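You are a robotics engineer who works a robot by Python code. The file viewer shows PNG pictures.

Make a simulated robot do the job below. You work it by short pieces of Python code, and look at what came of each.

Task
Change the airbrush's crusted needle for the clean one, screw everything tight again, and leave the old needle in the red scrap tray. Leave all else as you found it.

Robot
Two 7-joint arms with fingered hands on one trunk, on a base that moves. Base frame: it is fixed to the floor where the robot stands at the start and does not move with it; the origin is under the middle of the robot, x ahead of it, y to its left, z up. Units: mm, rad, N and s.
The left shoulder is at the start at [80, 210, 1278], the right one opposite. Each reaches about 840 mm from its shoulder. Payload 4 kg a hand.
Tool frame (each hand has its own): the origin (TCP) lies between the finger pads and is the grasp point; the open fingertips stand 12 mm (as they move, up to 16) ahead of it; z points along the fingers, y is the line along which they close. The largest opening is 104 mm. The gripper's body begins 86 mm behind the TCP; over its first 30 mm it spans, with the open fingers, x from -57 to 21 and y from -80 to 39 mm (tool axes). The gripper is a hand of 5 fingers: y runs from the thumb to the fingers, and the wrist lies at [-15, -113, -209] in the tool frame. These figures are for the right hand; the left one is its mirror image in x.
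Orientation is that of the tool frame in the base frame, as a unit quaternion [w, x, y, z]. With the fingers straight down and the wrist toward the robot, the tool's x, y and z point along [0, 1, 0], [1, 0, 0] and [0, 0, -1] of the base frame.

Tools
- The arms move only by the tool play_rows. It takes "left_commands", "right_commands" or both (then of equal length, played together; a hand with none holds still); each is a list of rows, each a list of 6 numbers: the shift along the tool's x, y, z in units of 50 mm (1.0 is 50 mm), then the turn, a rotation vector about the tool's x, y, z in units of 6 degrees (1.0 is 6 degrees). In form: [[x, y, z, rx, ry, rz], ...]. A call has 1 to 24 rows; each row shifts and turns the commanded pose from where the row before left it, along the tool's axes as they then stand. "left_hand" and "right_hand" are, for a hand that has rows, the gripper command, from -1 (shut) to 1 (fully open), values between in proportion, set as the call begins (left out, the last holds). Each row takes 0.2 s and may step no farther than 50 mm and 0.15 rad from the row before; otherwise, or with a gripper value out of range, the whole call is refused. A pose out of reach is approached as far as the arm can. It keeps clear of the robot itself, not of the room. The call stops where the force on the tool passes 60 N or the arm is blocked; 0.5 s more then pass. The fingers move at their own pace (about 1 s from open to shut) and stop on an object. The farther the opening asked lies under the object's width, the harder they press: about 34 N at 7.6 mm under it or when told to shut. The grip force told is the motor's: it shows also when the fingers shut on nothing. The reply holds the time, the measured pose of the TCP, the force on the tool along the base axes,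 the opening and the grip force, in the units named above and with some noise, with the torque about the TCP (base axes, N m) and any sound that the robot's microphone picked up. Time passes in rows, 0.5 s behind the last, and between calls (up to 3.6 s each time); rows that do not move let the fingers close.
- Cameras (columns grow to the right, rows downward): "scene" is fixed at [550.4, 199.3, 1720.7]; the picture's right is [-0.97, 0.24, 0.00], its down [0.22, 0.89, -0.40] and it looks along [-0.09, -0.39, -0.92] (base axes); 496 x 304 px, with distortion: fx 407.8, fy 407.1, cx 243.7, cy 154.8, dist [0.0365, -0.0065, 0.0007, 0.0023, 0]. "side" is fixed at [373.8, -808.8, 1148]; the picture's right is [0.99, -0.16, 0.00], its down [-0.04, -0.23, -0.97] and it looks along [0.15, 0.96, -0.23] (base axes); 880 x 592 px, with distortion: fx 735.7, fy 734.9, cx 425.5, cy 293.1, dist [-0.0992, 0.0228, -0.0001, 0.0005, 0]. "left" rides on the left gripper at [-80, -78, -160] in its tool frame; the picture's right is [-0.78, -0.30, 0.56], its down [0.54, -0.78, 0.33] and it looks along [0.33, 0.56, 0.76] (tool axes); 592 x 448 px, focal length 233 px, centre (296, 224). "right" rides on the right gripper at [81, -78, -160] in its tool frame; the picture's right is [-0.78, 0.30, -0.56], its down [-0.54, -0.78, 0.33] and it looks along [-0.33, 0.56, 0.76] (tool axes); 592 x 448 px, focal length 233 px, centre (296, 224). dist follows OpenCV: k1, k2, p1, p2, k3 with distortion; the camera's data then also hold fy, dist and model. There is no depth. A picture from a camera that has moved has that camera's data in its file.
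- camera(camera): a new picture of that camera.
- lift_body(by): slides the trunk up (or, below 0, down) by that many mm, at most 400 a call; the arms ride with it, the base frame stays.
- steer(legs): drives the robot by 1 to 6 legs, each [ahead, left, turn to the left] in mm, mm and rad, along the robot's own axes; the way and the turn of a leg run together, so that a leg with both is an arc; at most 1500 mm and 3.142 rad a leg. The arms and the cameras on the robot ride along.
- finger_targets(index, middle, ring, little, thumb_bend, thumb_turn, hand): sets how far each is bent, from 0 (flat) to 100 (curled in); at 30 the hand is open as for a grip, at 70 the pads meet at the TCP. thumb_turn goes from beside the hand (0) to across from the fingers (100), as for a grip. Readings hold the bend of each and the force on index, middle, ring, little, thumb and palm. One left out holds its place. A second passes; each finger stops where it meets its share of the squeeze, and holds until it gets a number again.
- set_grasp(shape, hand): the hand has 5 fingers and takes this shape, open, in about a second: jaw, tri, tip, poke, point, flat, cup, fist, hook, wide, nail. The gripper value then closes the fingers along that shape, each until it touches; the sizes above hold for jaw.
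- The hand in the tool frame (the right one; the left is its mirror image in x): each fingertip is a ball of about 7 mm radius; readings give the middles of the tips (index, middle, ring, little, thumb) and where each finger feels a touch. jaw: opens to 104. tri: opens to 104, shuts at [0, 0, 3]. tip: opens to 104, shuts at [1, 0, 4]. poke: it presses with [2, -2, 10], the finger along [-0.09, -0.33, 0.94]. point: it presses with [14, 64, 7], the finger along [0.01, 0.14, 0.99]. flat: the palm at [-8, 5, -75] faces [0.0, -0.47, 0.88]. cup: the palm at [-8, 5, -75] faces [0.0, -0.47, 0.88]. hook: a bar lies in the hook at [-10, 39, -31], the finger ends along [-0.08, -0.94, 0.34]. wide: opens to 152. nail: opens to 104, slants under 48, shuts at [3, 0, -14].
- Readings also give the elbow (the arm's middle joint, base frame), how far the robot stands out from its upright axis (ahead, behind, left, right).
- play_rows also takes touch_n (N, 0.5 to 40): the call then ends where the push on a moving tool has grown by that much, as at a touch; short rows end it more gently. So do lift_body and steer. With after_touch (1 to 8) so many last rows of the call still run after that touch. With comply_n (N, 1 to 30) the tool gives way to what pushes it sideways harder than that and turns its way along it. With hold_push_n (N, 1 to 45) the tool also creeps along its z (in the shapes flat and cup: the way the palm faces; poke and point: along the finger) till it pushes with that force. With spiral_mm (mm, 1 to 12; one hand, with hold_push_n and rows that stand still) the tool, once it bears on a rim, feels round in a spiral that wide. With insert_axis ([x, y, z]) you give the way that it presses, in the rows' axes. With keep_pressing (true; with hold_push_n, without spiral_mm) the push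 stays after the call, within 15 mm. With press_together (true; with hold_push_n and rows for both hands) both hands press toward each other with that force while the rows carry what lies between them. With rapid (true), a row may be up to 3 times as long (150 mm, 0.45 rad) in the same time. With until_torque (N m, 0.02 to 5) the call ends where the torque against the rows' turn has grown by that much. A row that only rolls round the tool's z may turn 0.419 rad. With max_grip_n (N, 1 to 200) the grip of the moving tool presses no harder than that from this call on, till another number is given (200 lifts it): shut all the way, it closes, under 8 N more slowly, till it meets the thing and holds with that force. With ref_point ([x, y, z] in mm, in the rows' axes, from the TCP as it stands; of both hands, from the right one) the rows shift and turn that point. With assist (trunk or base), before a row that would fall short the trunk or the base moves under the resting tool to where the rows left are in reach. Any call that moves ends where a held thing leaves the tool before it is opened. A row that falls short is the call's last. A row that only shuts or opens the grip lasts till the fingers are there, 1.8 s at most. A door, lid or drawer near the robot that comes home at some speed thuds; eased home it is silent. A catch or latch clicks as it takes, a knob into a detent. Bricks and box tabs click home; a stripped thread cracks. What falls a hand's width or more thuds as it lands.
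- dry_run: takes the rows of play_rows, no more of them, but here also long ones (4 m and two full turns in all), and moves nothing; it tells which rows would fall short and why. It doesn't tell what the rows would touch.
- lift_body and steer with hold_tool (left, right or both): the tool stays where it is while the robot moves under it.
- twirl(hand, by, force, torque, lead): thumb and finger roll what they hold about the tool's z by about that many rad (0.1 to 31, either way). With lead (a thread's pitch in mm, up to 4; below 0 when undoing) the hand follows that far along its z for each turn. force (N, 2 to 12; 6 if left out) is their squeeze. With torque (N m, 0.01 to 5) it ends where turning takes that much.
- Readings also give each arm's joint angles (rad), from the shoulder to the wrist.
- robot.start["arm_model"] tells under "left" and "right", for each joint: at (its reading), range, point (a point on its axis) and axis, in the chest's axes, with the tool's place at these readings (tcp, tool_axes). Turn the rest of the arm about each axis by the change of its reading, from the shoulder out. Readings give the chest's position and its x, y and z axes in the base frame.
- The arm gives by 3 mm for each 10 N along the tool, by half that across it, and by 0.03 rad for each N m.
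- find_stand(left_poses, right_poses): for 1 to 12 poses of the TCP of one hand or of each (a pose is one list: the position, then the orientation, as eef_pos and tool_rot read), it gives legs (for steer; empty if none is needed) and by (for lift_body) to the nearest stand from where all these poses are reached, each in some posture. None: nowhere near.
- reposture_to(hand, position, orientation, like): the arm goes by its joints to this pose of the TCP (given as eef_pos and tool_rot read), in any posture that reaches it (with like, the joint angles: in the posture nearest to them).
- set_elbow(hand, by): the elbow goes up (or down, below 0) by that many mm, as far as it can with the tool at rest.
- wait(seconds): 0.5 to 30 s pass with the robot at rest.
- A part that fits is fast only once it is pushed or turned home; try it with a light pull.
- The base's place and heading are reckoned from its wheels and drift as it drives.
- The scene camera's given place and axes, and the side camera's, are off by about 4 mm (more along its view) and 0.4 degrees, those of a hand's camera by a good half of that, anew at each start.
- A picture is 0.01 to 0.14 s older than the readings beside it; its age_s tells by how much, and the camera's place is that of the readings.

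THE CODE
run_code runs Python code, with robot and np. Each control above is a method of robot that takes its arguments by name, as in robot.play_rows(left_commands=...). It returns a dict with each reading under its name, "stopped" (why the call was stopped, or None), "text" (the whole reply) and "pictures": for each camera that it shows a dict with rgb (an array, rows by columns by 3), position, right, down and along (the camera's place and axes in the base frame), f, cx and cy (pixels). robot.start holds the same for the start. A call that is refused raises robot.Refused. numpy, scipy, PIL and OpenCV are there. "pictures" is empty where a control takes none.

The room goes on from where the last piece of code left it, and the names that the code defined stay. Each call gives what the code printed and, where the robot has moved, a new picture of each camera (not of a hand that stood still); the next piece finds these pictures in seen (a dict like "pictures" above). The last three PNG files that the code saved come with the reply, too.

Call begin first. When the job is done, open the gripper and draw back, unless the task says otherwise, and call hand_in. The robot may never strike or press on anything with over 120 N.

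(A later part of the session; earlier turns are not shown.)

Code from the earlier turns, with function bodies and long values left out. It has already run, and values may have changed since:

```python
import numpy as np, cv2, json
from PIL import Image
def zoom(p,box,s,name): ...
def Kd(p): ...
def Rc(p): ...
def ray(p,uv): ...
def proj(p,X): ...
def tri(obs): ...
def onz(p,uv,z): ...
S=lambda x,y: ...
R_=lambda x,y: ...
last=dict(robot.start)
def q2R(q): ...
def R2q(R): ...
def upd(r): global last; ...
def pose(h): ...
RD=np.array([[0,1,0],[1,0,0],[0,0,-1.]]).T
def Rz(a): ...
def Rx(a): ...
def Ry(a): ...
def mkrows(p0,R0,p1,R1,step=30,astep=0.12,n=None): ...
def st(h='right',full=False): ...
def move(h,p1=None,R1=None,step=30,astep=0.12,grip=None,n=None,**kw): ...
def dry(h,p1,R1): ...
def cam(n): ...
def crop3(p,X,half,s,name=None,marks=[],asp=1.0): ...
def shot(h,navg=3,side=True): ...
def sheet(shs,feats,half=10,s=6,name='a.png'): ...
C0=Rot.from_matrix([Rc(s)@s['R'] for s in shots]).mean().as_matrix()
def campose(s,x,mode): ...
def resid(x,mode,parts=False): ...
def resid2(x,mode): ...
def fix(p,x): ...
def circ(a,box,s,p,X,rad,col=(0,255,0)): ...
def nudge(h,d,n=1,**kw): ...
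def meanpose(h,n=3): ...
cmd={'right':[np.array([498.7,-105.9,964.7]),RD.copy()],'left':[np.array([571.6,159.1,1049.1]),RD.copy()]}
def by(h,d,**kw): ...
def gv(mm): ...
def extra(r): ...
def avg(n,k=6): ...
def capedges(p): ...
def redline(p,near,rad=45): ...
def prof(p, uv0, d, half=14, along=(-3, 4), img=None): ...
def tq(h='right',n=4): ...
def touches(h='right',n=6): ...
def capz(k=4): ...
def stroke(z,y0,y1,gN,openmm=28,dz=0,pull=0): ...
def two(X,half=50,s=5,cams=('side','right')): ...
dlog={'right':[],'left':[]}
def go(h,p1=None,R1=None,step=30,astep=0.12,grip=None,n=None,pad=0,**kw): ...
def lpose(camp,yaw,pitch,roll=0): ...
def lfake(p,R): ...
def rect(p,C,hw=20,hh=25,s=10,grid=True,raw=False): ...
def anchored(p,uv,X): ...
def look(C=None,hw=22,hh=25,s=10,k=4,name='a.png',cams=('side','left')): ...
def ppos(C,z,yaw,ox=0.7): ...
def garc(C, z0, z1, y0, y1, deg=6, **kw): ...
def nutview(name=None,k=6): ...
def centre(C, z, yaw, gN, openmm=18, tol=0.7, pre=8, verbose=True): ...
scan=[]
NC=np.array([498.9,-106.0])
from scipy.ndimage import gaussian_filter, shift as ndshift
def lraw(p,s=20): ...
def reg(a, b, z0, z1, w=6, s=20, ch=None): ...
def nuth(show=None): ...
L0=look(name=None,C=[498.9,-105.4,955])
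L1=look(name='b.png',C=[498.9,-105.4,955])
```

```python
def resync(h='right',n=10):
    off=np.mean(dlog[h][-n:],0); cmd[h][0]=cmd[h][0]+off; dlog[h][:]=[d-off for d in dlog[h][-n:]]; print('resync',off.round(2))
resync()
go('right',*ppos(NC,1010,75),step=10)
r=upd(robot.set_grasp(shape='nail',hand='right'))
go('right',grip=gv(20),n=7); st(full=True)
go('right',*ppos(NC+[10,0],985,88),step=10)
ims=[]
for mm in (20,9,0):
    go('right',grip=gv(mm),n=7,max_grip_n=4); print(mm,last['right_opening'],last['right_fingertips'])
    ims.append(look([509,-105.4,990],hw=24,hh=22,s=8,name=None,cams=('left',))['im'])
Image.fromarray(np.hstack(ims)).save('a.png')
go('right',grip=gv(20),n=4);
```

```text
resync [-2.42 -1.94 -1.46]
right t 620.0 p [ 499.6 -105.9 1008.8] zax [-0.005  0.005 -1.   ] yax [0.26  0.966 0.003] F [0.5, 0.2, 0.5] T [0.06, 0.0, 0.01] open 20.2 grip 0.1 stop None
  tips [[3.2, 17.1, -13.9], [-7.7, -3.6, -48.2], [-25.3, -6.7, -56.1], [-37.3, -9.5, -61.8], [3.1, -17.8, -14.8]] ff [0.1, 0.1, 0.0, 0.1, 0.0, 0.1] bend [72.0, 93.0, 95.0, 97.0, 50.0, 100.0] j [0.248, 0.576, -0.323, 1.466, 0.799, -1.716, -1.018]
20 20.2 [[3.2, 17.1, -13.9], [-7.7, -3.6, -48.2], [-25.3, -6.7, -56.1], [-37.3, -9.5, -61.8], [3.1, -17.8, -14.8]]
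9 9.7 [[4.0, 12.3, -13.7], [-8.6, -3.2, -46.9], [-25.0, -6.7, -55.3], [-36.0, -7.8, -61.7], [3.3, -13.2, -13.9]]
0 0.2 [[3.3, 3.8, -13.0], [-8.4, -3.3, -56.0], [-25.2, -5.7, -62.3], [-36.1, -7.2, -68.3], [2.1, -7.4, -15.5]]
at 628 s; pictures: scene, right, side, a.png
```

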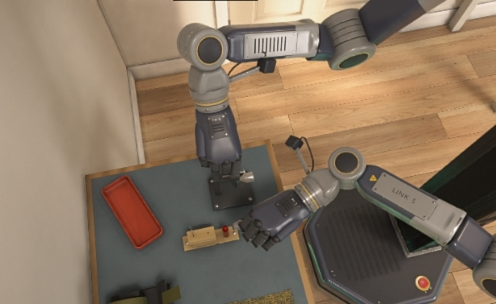

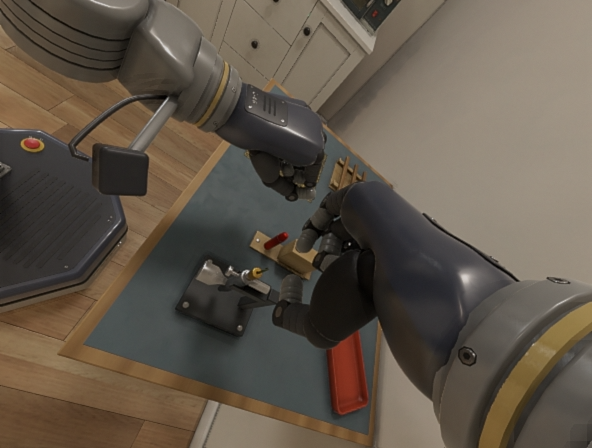

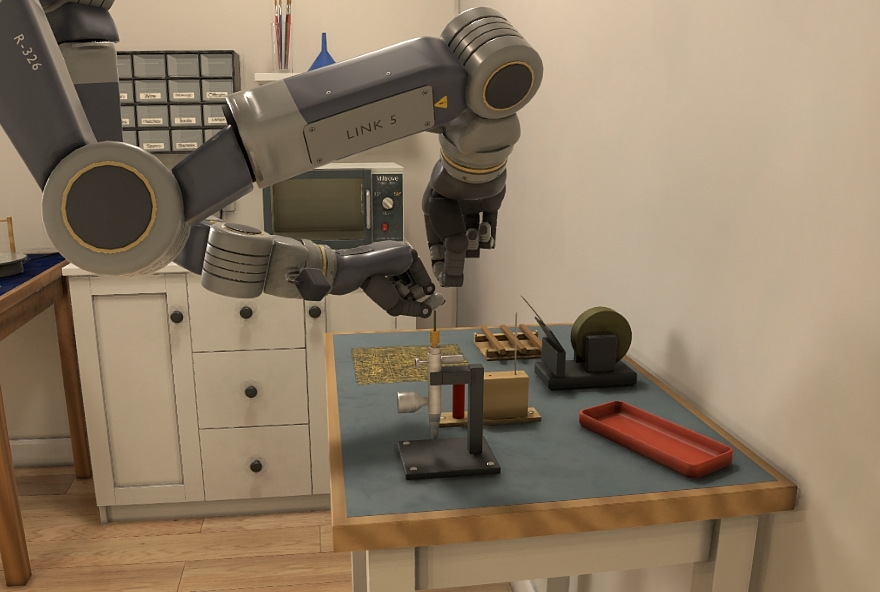

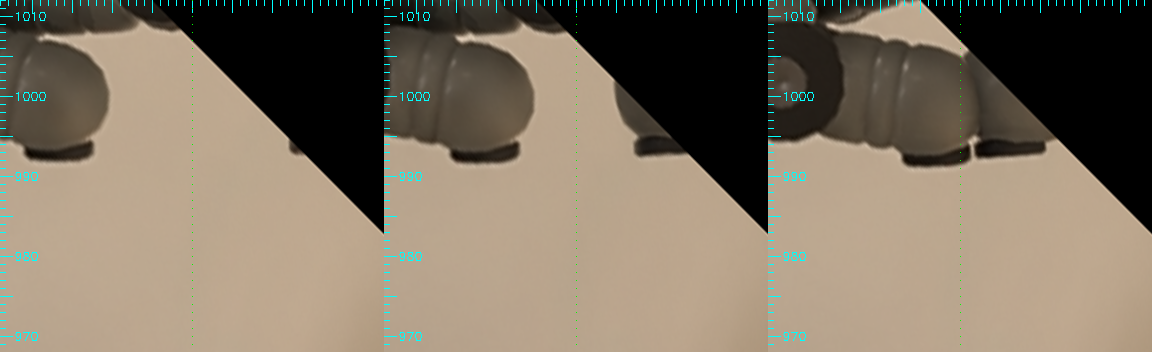

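```python
go('right',*ppos(NC,1010,60),step=10)
r=upd(robot.set_grasp(shape='tip',hand='right'))
go('right',grip=gv(18),n=6)
NC=np.array([498.7,-106.5]); ZN=942.0
r=go('right',*ppos(NC,975,52),step=10); r=go('right',*ppos(NC,ZN,52),step=5,touch_n=3); go('right',*ppos(NC,ZN,60))
def FT(n=1):
    T=[];Fo=[]
    for i in range(n):
        r=upd(robot.wait(seconds=0.5)); T.append(r['right_torque']);Fo.append(r['right_mean force'])
    R=cmd['right'][1]; return np.mean(Fo,0)@R,np.mean(T,0)@R
def rep(tag,n=3):
    f,t=FT(n); ff=last['right_finger forces']; print(tag,'F',f.round(1),'Tz %.3f'%t[2],'N',last['right_grasp_force'],ff[0],ff[4],'open',last['right_opening']); return f,t
def tby(d,**kw): return by('right',cmd['right'][1]@np.array(d,float),n=1,**kw)
def centre(gN,openmm=18,tol=0.8,toly=2.0,k=3.5,its=7):
    for it in range(its):
        r=go('right',grip=-1,n=10,max_grip_n=gN); f,t=rep('  centre %s'%cmd['right'][0].round(2),2)
        N=max(2,(last['right_finger forces'][0]+last['right_finger forces'][4])/2)
        if abs(f[0])<tol*N/gN+0.1 and abs(f[1])<toly and N>0.7*gN: return True
        if it==its-1: return False
        go('right',grip=gv(openmm),n=3)
        tby([np.clip(-f[0]*k/N,-1,1),np.clip(f[1]*0.25,-.7,.7),0])
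imA=avg('left',16)
ok=centre(10); print(ok)
for d in (0.5,0.5,-0.5,-0.5,-0.5,-0.5,0.5,0.5):
    tby([d,0,0]); rep('shift %.1f'%d,1); rep('   later',2)
```

```text
centre [ 499.31 -106.85  942.  ] F [ 0.3  0.8 -0.2] Tz -0.025 N 10.0 8.6 8.0 open 7.0
True
shift 0.5 F [ 0.2  0.  -0.4] Tz -0.020 N 10.2 9.0 8.9 open 7.4
   later F [-0.1 -0.  -0.7] Tz -0.015 N 9.5 8.5 8.2 open 7.3
shift 0.5 F [-2.2 -0.9 -1.6] Tz 0.010 N 9.7 7.7 8.9 open 6.8
   later F [-2.2 -0.9 -1.1] Tz 0.025 N 10.0 7.6 8.8 open 6.8
shift -0.5 F [-1.5 -1.8 -0.2] Tz -0.010 N 10.1 7.4 8.9 open 7.3
   later F [-1.1 -1.4 -0.2] Tz 0.000 N 9.7 7.3 8.9 open 7.3
shift -0.5 F [-1.9 -1.9 -0.3] Tz 0.010 N 9.8 7.1 9.0 open 5.8
   later F [-1.5 -2.1 -0.5] Tz -0.010 N 10.1 7.1 9.2 open 5.8
shift -0.5 F [-0.  -1.5  0.3] Tz 0.000 N 7.0 4.1 5.0 open 8.9
   later F [ 0.2 -1.2  0. ] Tz 0.000 N 8.9 5.7 7.0 open 8.5
shift -0.5 F [ 0.3 -0.7  0.2] Tz -0.020 N 10.2 7.6 8.9 open 8.7
   later F [-0.1 -1.4  0.2] Tz -0.005 N 10.0 7.9 9.2 open 8.7
shift 0.5 F [-0.2 -1.4 -0. ] Tz 0.010 N 10.1 7.8 9.2 open 8.7
   later F [ 0.3 -1.3 -0.2] Tz -0.015 N 10.0 7.8 9.2 open 8.7
shift 0.5 F [-1.  -1.7  0. ] Tz 0.030 N 10.4 7.6 9.6 open 8.7
   later F [-1.2 -1.8 -0.1] Tz -0.020 N 9.6 7.5 9.6 open 8.7
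at 658 s; pictures: scene, right, side
```

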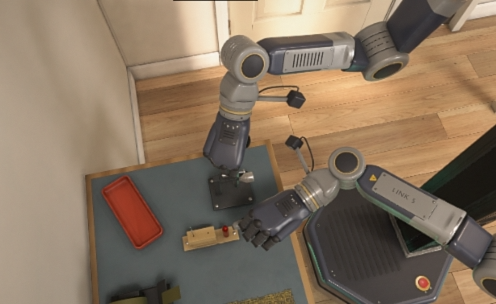

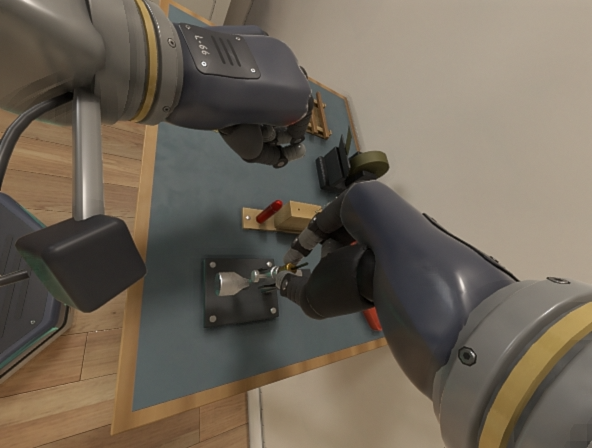

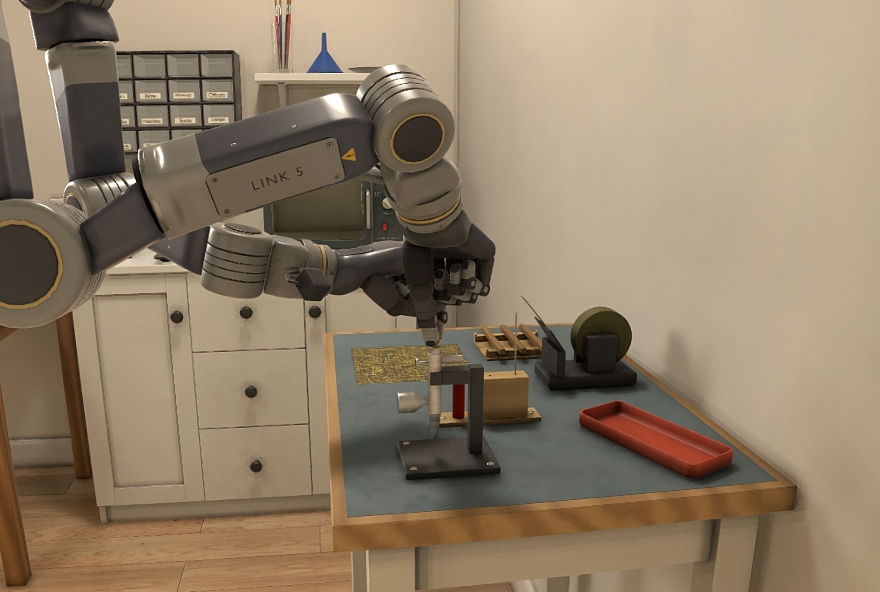

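```python
tby([-0.4,-0.3,0]); rep('c')
r=go('right',grip=-1,n=4,max_grip_n=16); rep('16N',8)
def yawof(): R=cmd['right'][1]; return np.degrees(np.arctan2(R[1,1],R[0,1]))
def turn(d,dz=0,deg=4,**kw):
    p,R=cmd['right']; C=(p+R@np.array([0.7,0,0]))[:2]; y=yawof()
    return garc(C,p[2],p[2]+dz,y,y+d,deg=deg,**kw)
for i in range(7):
    turn(4); f,t=rep('yaw %.0f'%yawof(),8)
    if abs(f[0])>5: break
L=look(name='a.png')
```

```text
c F [-0.6 -0.6 -0.1] Tz -0.023 N 9.9 8.4 8.8 open 8.6
16N F [-0.1 -0.7  0.1] Tz -0.012 N 16.3 13.2 14.4 open 6.2
yaw 64 F [-0.7 -2.2  0. ] Tz -0.005 N 15.8 13.1 15.2 open 6.3
yaw 68 F [ 0.  -2.1  0. ] Tz 0.020 N 16.1 13.2 15.4 open 6.7
yaw 72 F [ 0.5 -2.7 -0.6] Tz 0.048 N 16.5 13.1 15.6 open 6.8
yaw 76 F [  8.7 -10.1  -0.6] Tz 0.029 N 16.2 0.1 0.0 open 0.0
at 683 s; pictures: scene, right, side, a.png
```

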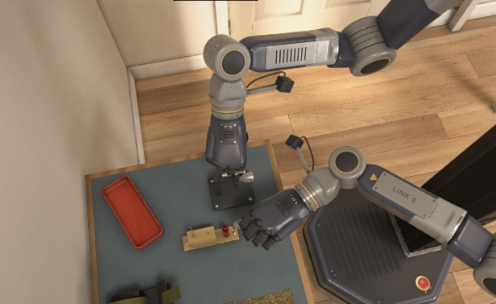

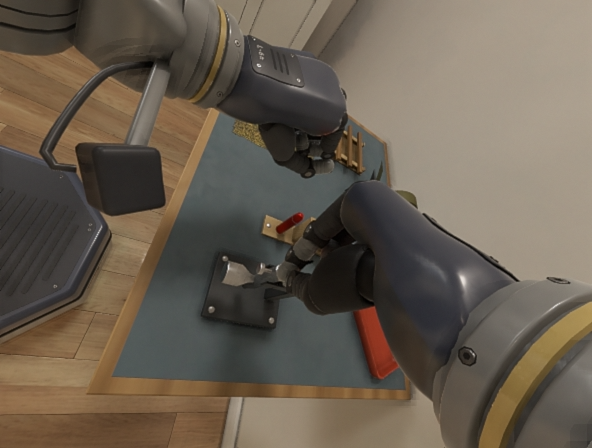

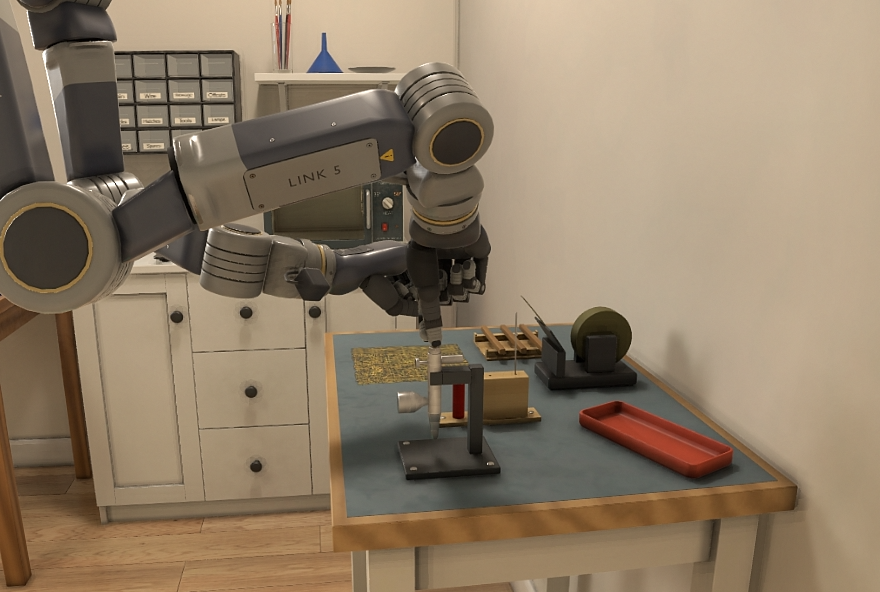

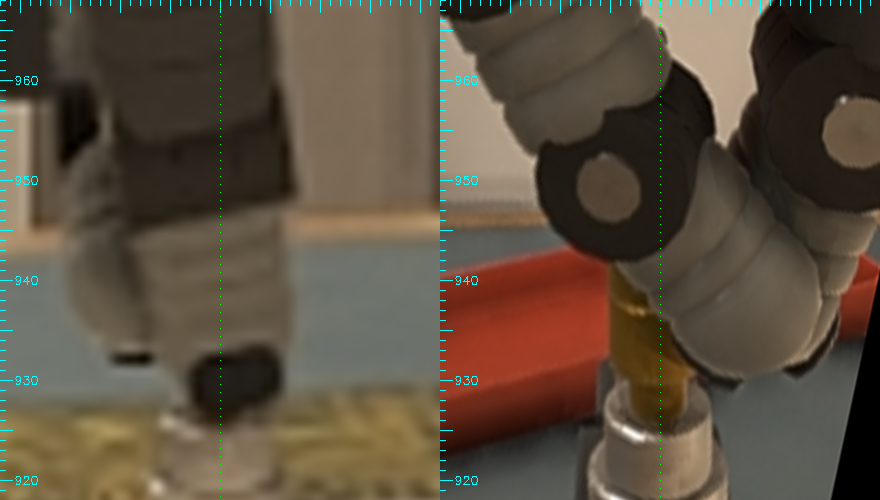

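```python
p0=cmd['right'][0].copy()
r=tby([4,0,0],grip=gv(24),pad=6); st()
go('right',*ppos(NC,ZN+1,85)); st()
nuth('a.png');
```

```text
right t 685.2 p [ 494.2 -105.2  943.2] zax [-0.002  0.002 -1.   ] yax [0.244 0.97  0.002] F [0.4, -0.7, 0.8] T [0.02, -0.01, -0.01] open 27.3 grip 0.0 stop None
right t 686.0 p [ 498.5 -106.3  942.1] zax [-0.002  0.002 -1.   ] yax [0.088 0.996 0.002] F [0.0, 0.8, -0.2] T [0.03, -0.01, -0.04] open 27.0 grip 0.0 stop None
body [1.05 0.6 ] nut bottom [0.  0.1] nut upper [-0.1  0.2] tail [-0.2   0.05]
at 686 s; pictures: scene, right, side, a.png
```

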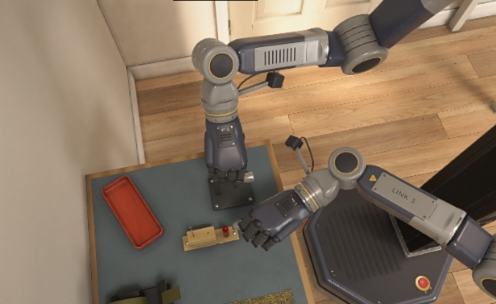

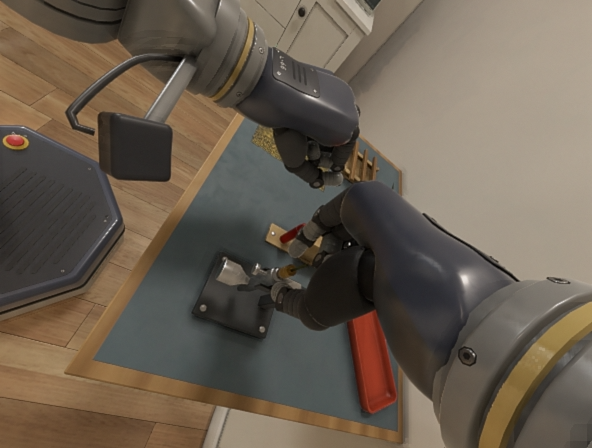

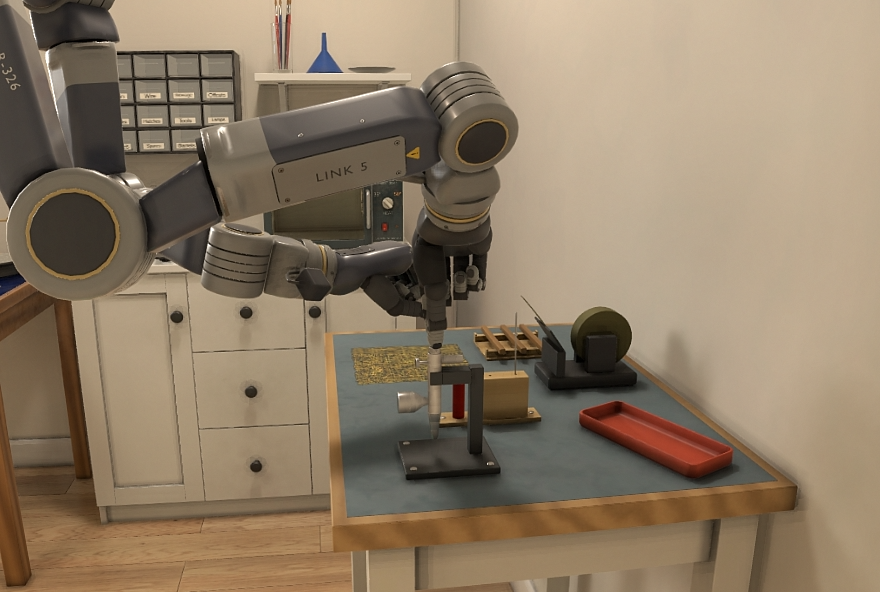

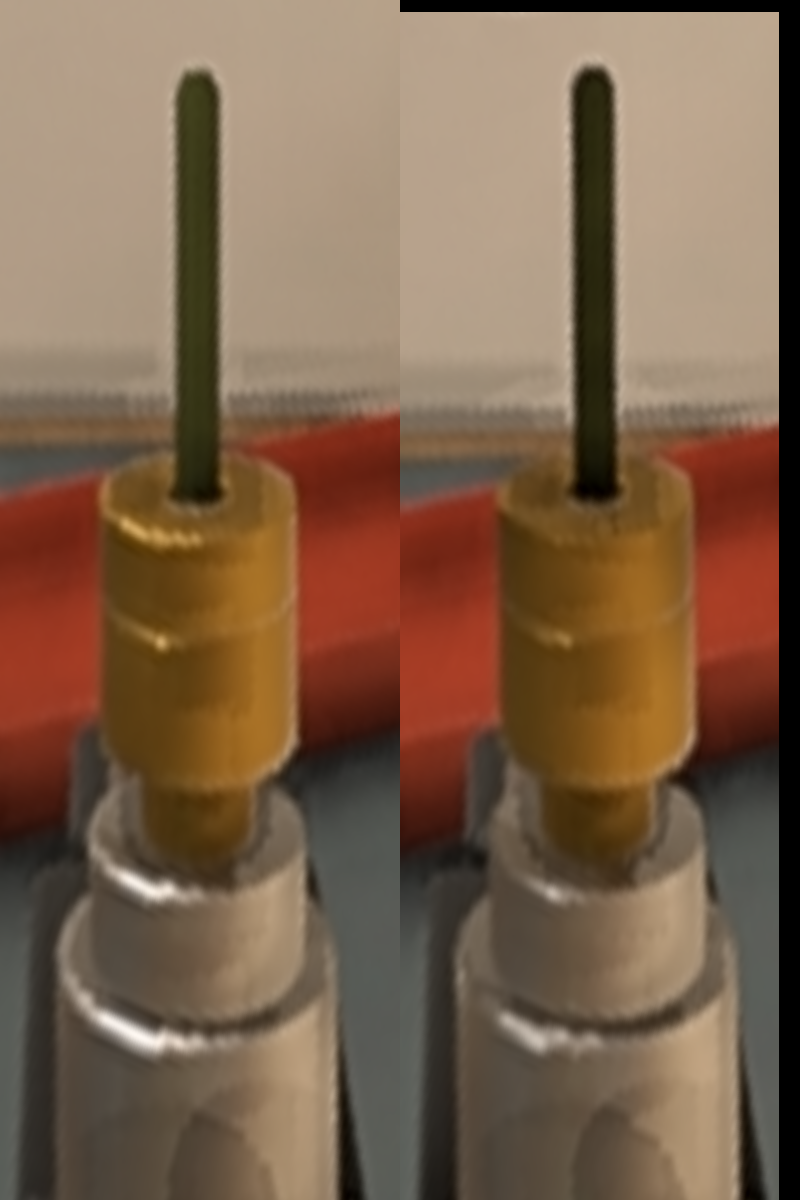

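```python
def park():
    go('right',grip=gv(26),n=4); go('right',*ppos(NC,ZN+1,88)); return avg('left',14)
def nutcmp(ps,name):
    ims=[]
    for p in ps:
        b=lraw(p); body=reg(lraw(ps[0]),b,913,925,7); ims.append(ndshift(b,(body[1]*20,-body[0]*20,0),order=1)[400:900,70:370])
        print('body',body,'nutb',reg(lraw(ps[0]),b,927.6,932,3.5),'nutu',reg(lraw(ps[0]),b,934,944,4),'tail',reg(lraw(ps[0]),b,960,966,3))
    d=[np.clip(128+(i-ims[0])*5,0,255) for i in ims]
    Image.fromarray(np.clip(np.vstack([np.hstack(ims)*1.3,np.hstack(d)]),0,255).astype(np.uint8)).save(name)
ps=[park()]
for k in range(3):
    go('right',grip=gv(18),n=2); resync(n=6)
    go('right',*ppos(NC,ZN,-2)); go('right',*ppos(NC,ZN,6))
    centre(6,tol=0.7)
    turn(35); rep('mid',10); turn(35); rep('end',10)
    ps.append(park())
nutcmp(ps,'a.png')
```

```text
resync [-1.07  0.64  0.48]
  centre [ 498.77 -107.2   942.  ] F [-1.1 -0.5  0.1] Tz -0.010 N 5.7 4.6 5.1 open 6.4
  centre [ 498.57 -106.42  942.  ] F [ 0.4 -0.1 -0.3] Tz -0.020 N 6.0 5.8 6.1 open 6.2
mid F [-2.5 -0.  -0. ] Tz 0.010 N 6.2 5.7 5.7 open 4.6
end F [-1.2  1.6 -0.1] Tz 0.030 N 6.2 6.6 4.9 open 5.2
resync [ 0.44 -0.99 -1.13]
  centre [ 498.77 -107.2   942.  ] F [-0.2  0.4  0.3] Tz -0.010 N 5.8 5.9 5.3 open 7.2
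mid F [ 1.4  1.1 -0.4] Tz 0.014 N 3.3 3.1 2.3 open 4.8
end F [-0.6  1.7  0. ] Tz 0.022 N 2.8 3.3 1.9 open 8.7
resync [-0.28 -0.75  0.18]
  centre [ 498.77 -107.2   942.  ] F [ 0.4  0.9 -0.4] Tz -0.015 N 5.6 6.4 5.4 open 5.6
mid F [ 0.9  1.8 -0.1] Tz 0.007 N 6.5 7.0 5.4 open 5.6
end F [ 1.9  2.  -0.5] Tz 0.002 N 6.4 7.2 4.4 open 5.2
body [0. 0.] nutb [0. 0.] nutu [-0.05  0.05] tail [ 0.   -0.05]
body [ 0.   -0.05] nutb [ 0.  -0.1] nutu [-0.05  0.  ] tail [0. 0.]
body [0. 0.] nutb [0. 0.] nutu [-0.05  0.1 ] tail [0.   0.05]
body [-0.05 -0.05] nutb [ 0.   -0.05] nutu [ 0.   -0.05] tail [-0.05 -0.25]
at 774 s; pictures: scene, right, side, a.png
```

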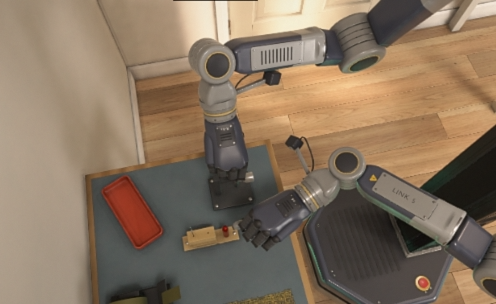

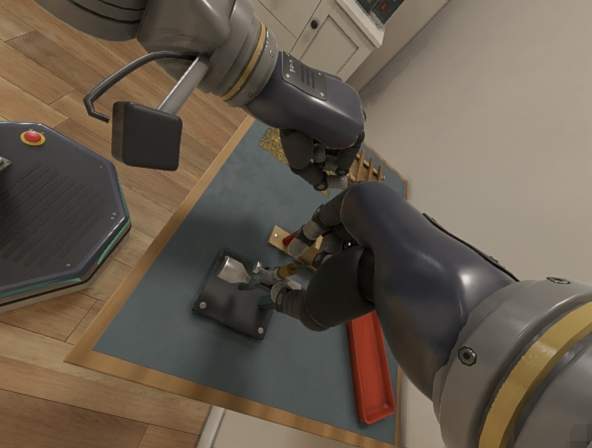

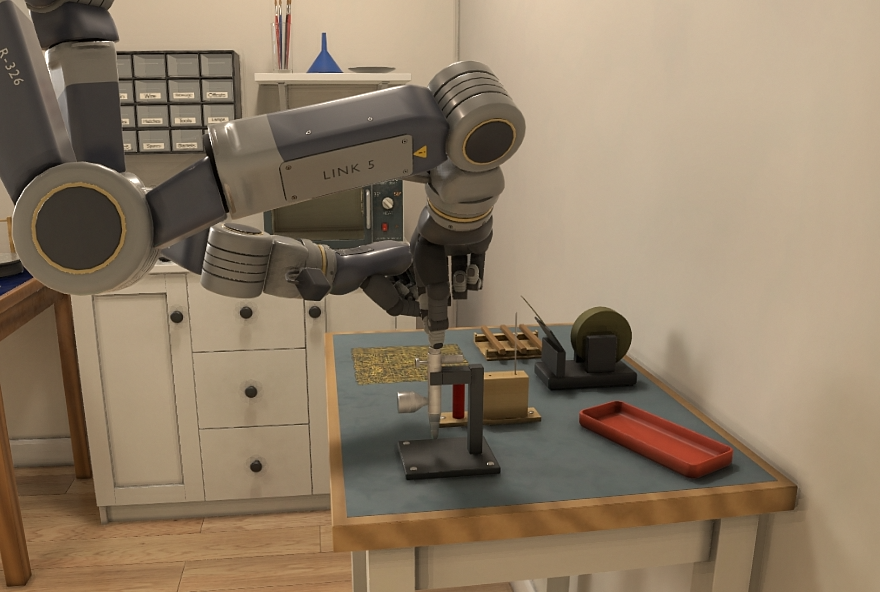

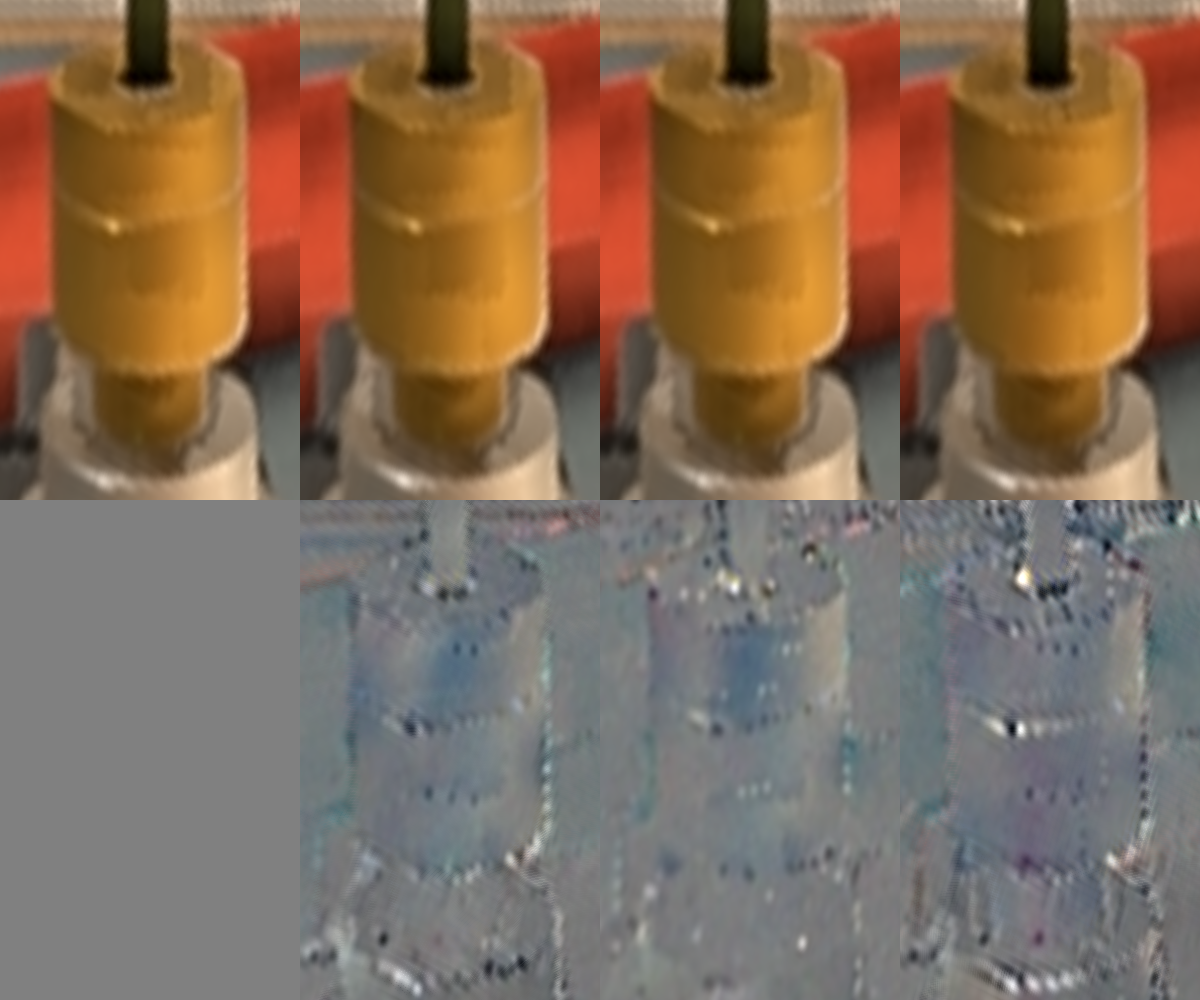

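```python
go('right',grip=gv(18),n=2); resync(n=6)
go('right',*ppos(NC,ZN,52)); go('right',*ppos(NC,ZN,60)); rep('open',30)
centre(10,tol=0.7); rep('grip',30)
turn(14); rep('ccw',30)
turn(-24); rep('cw',30)
turn(24); rep('ccw',30)
ps.append(park())
```

```text
resync [-0.78 -0.46  0.32]
open F [ 0. -0.  0.] Tz -0.008 N 0.1 0.1 0.0 open 16.9
  centre [ 499.31 -106.85  942.  ] F [-0.1 -0.4  0. ] Tz -0.015 N 10.4 8.6 9.1 open 5.3
grip F [-0.1  0.8 -0.1] Tz -0.006 N 9.8 0.0 0.0 open 1.6
ccw F [ 4.1  3.1 -0. ] Tz 0.013 N 10.1 0.0 0.0 open 1.7
cw F [4.8 3.6 0.1] Tz 0.001 N 10.2 0.1 0.1 open 1.1
ccw F [ 4.5  3.7 -0. ] Tz 0.011 N 9.9 0.0 0.1 open 1.4
at 865 s; pictures: scene, side
```

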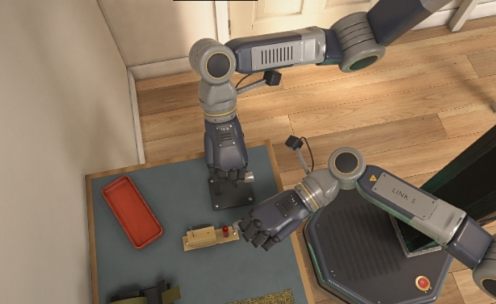

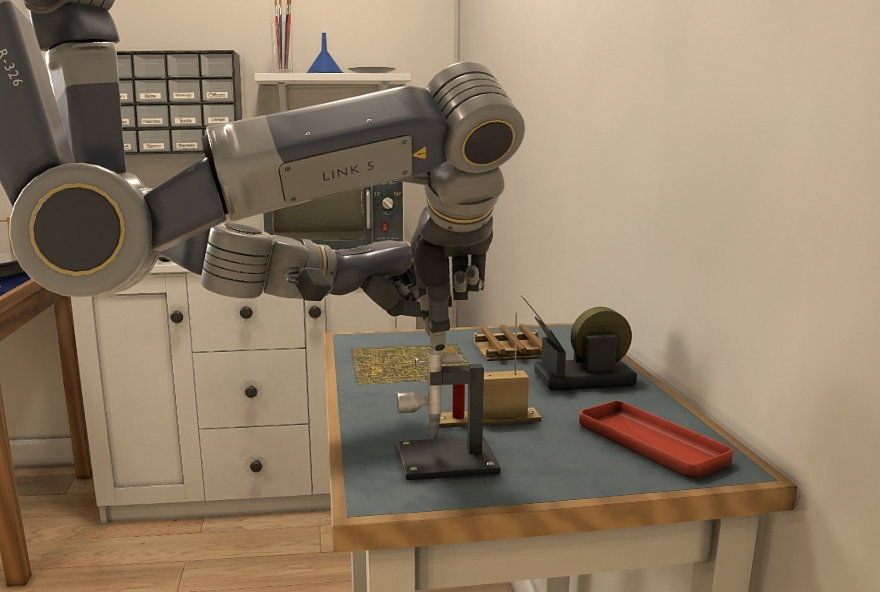

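```python
TR=np.array([80,-76.7,-160.2])
def toolcam(p):
    # right camera in a frame riding with the tool: x,y as the tool's at heading 0 -> (X=tool y, Y=tool x, Z=-tool z)
    A=C0@RD.T
    return dict(position=RD@TR,right=A[0],down=A[1],along=A[2],f=233.4,cx=295.5,cy=223.5,f32=p['f32'],rgb=p['rgb'])
def linefit(im,s,hw,hh,C,z0,z1,w=1.1,search=5,sign=-1,x0=0):
    # ridge position per row -> line; returns offset at mid, slope, rms
    g=im.mean(2) if im.ndim==3 else im
    xs=(np.arange(g.shape[1])+.5)/s-hw; zs=np.arange(z0,z1+.01,1.0); out=[]
    from scipy.ndimage import gaussian_filter1d
    for z in zs:
        r=int((hh-(z-C[2]))*s); row=g[max(r-s//2,0):r+s//2+1].mean(0)
        resp=-sign*gaussian_filter1d(row,w*s*0.8,order=2) if sign else abs(gaussian_filter1d(row,w*s*0.8,order=2))
        resp=np.where(abs(xs-x0)<search,resp,-1e9); out.append(xs[resp.argmax()])
    out=np.array(out); m=abs(out-np.median(out))<1.5
    c=np.polyfit(zs[m]-zs.mean(),out[m],1); return round(c[1],2),round(c[0],4),round(np.std(out[m]-np.polyval(c,zs[m]-zs.mean())),2),int(m.sum())
ims=[]
for v in scan:
    q=toolcam(v); im,e=rect(q,[0,0,0],12,25,10,raw=True); print(e.round(2),linefit(im,10,12,25,[0,0,0],10,20)); ims.append(rect(q,[0,0,0],12,25,10))
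Image.fromarray(np.hstack(ims)).save('b.png')
go('right',grip=gv(16),n=2); resync(n=5)
go('right',*ppos(NC,960,60,1.1),step=6); go('right',*ppos(NC,960,0,1.1)); st()
def look3(C,name='a.png',hw=18,hh=25,s=10,k=5):
    L=look(C,hw,hh,s,k,None); v=avg('right',k); L['right']=toolcam(v); L['rightraw']=v
    L['im']=np.hstack([L['im'],rect(L['right'],[0,0,-5],hw,hh,s)])
    if name: Image.fromarray(L['im']).save(name)
    return L
L=look3([498.9,-105.4,950])
```

```text
[-0.72 -0.69  0.  ] (np.float64(-0.73), np.float64(-0.0), np.float64(0.04), 11)
[-0.72 -0.69  0.  ] (np.float64(-0.38), np.float64(0.0055), np.float64(0.07), 11)
[-0.72 -0.69  0.  ] (np.float64(0.4), np.float64(-0.0064), np.float64(0.05), 11)
[-0.72 -0.69  0.  ] (np.float64(0.32), np.float64(-0.0164), np.float64(0.05), 11)
[-0.72 -0.69  0.  ] (np.float64(1.46), np.float64(-0.0145), np.float64(0.05), 11)
resync [-1.12  0.05 -0.66]
right t 870.4 p [ 498.8 -106.9  960.5] zax [-0.001  0.004 -1.   ] yax [ 1.    -0.003 -0.001] F [-0.1, -0.2, 0.4] T [0.01, 0.01, -0.02] open 16.7 grip 0.1 stop None
at 870 s; pictures: scene, right, side, b.png, a.png
```

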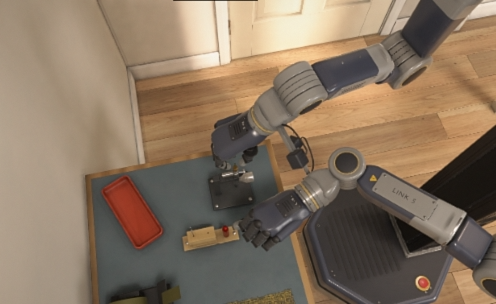

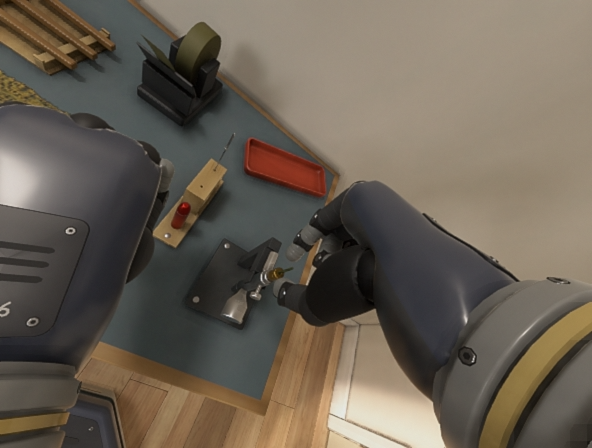

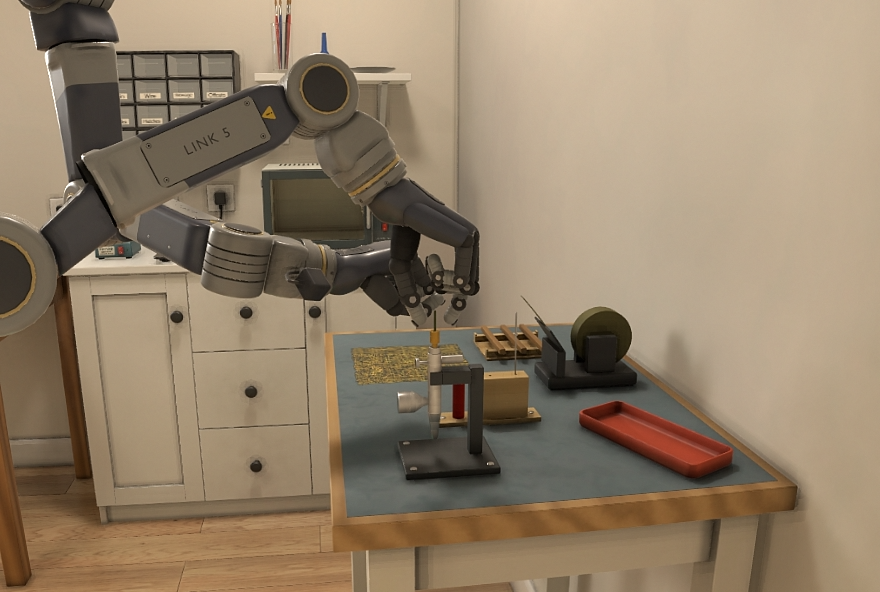

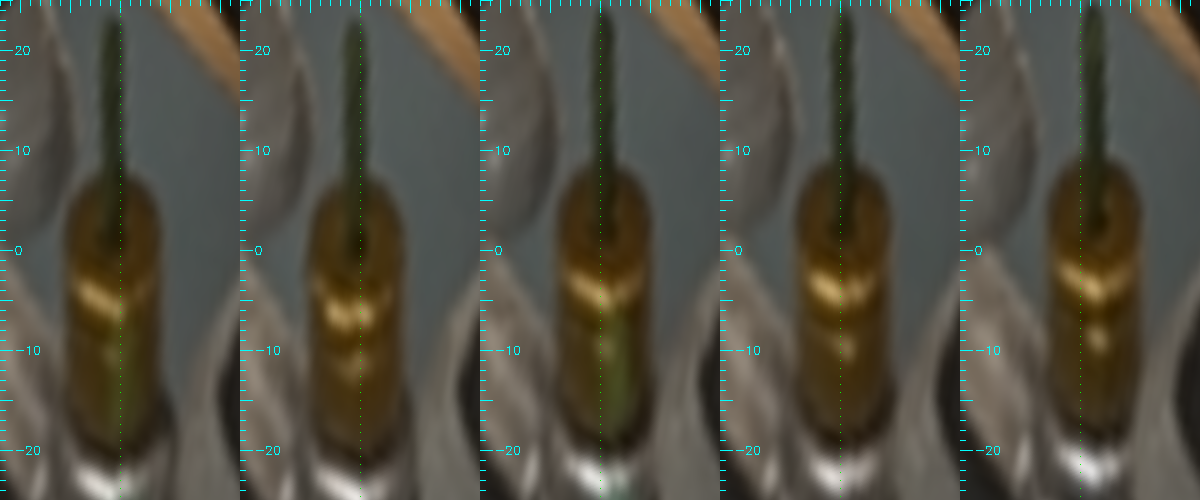

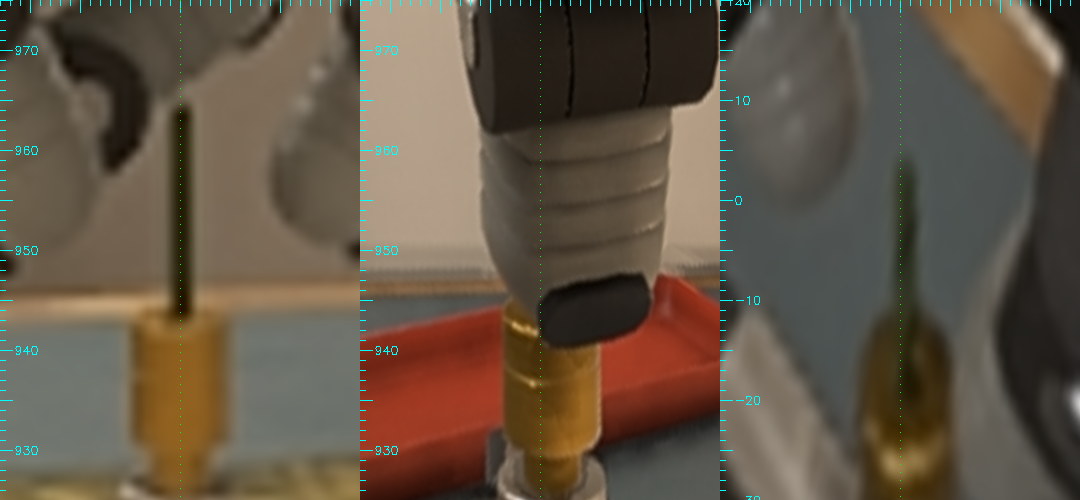

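```python
r=go('right',grip=-1,n=12,max_grip_n=5); rep('grip',3); print(last['right_fingertips'][0],last['right_fingertips'][4],r.get('right_touch'))
L0=look3([498.9,-105.4,950],None)
for i in range(4):
    r=by('right',[0,0,1.5],n=1); f,t=rep('pull',1)
    if r['stopped'] or f[2]>4.5: break
L1=look3([498.9,-105.4,950],None)
Image.fromarray(np.vstack([L0['im'],L1['im']])).save('a.png')
```

```text
grip F [-0.1  0.4  0.3] Tz 0.030 N 5.3 5.2 4.9 open 0.3
[2.9, 5.3, 4.4] [0.3, -8.1, 2.5] [[1.9, -0.4, 4.9], None, None, None, [0.9, -2.1, 3.0]]
pull F [-0.   0.4  2.1] Tz -0.010 N 5.2 4.8 4.4 open 0.3
pull F [-0.1  0.5  2.4] Tz 0.000 N 5.2 4.7 4.4 open 0.3
pull F [-0.3 -0.   2.3] Tz -0.020 N 5.0 4.3 4.4 open 0.3
pull F [-0.9 -0.3  1.7] Tz 0.000 N 2.7 3.0 3.1 open 0.3
at 880 s; pictures: scene, right, side, a.png
```

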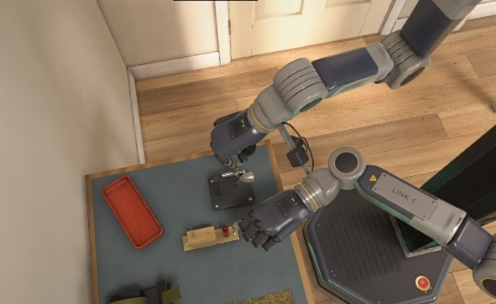

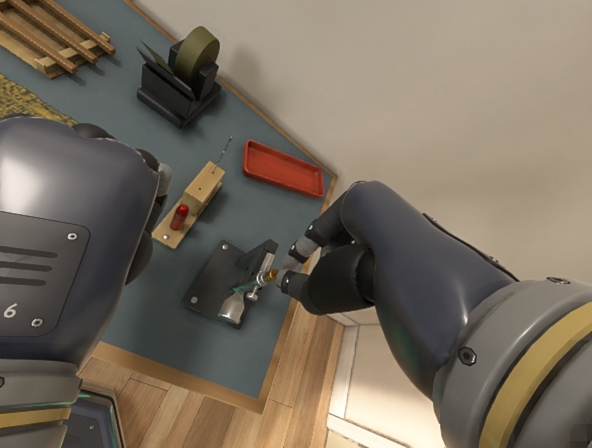

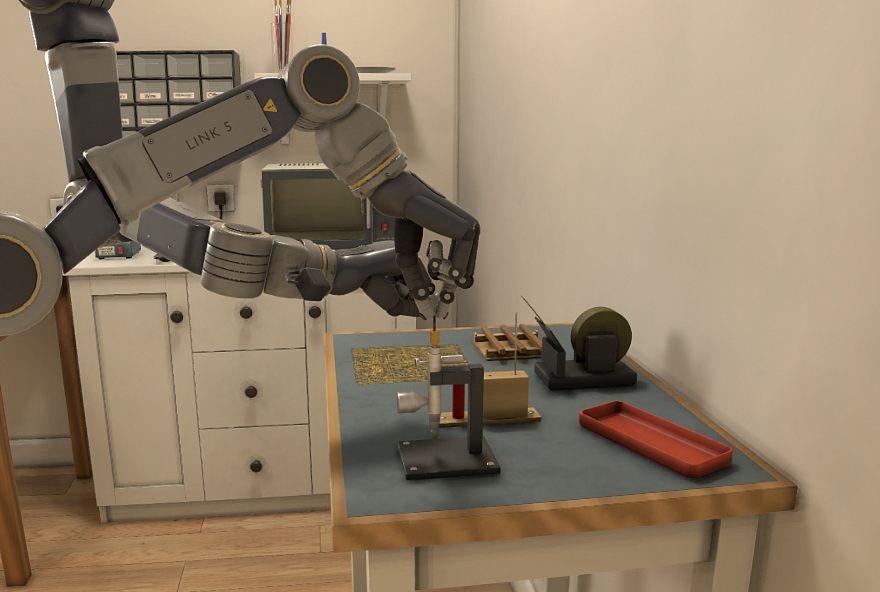

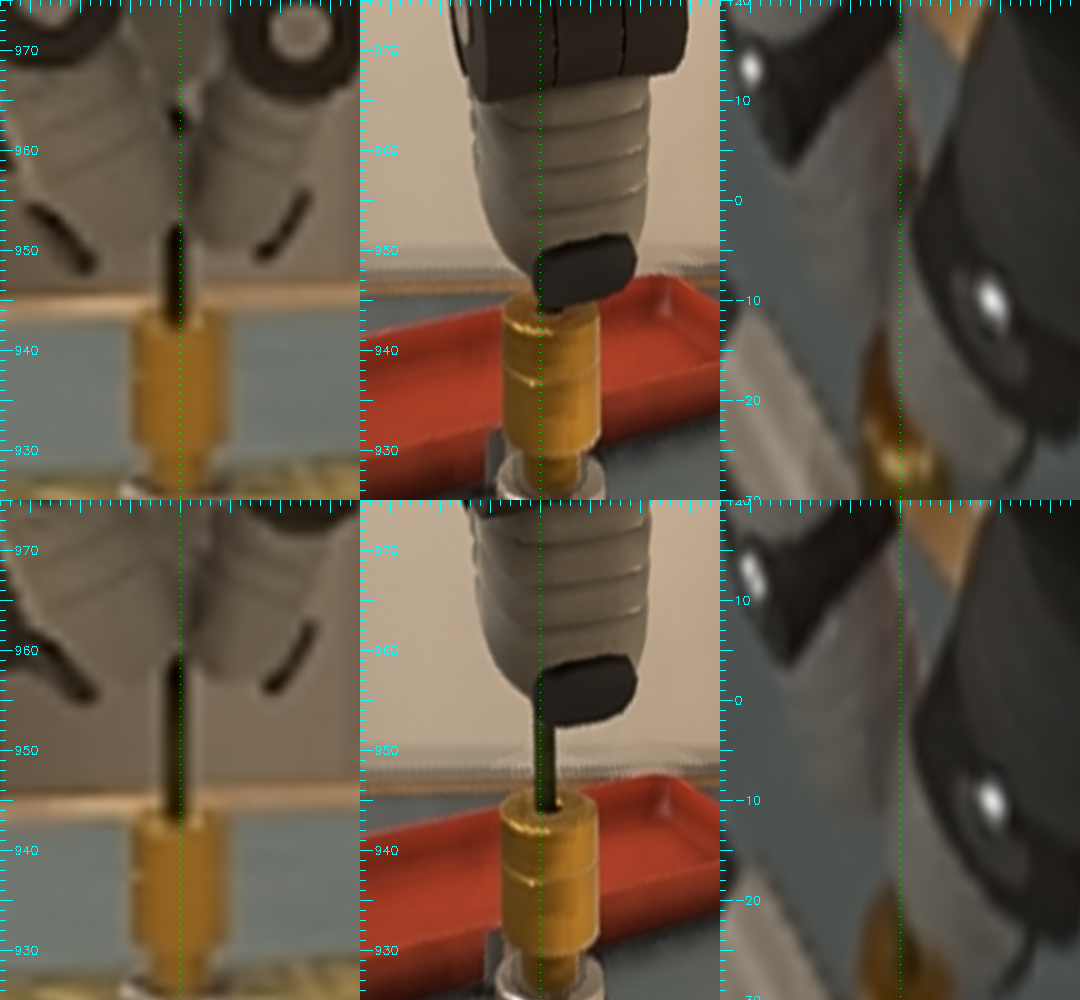

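```python
go('right',grip=gv(16),n=4)
go('right',*ppos(NC,958,0,1.1),step=3); 
L0=look3([498.9,-105.4,950],None)
im,e=rect(L0['right'],[0,0,0],12,25,10,raw=True); print(linefit(im,10,12,25,[0,0,0],-6,4))
r=go('right',grip=-1,n=10,max_grip_n=10); rep('grip',1); print(last['right_fingertips'][0],last['right_fingertips'][4],r.get('right_touch'))
for i in range(3):
    r=by('right',[0,0,1.2],n=1); f,t=rep('pull',1); extra(r)
    if r['stopped'] or f[2]>6: break
L1=look3([498.9,-105.4,950],None)
Image.fromarray(np.vstack([L0['im'],L1['im']])).save('a.png')
```

```text
(np.float64(0.21), np.float64(0.0036), np.float64(0.05), 11)
grip F [ 4.8 -3.1 -1.3] Tz -0.020 N 10.1 0.0 0.0 open 0.0
[3.3, -3.4, 1.9] [-2.9, -6.6, 2.9] None
pull F [ 5.1 -4.  -0.7] Tz -0.040 N 9.7 0.0 0.1 open 0.0

pull F [ 5.3 -3.7  0.7] Tz 0.020 N 9.8 0.1 0.1 open 0.0

pull F [ 5.4 -3.   1.6] Tz 0.000 N 9.6 0.1 0.0 open 0.0
at 888 s; pictures: scene, right, side, a.png
```

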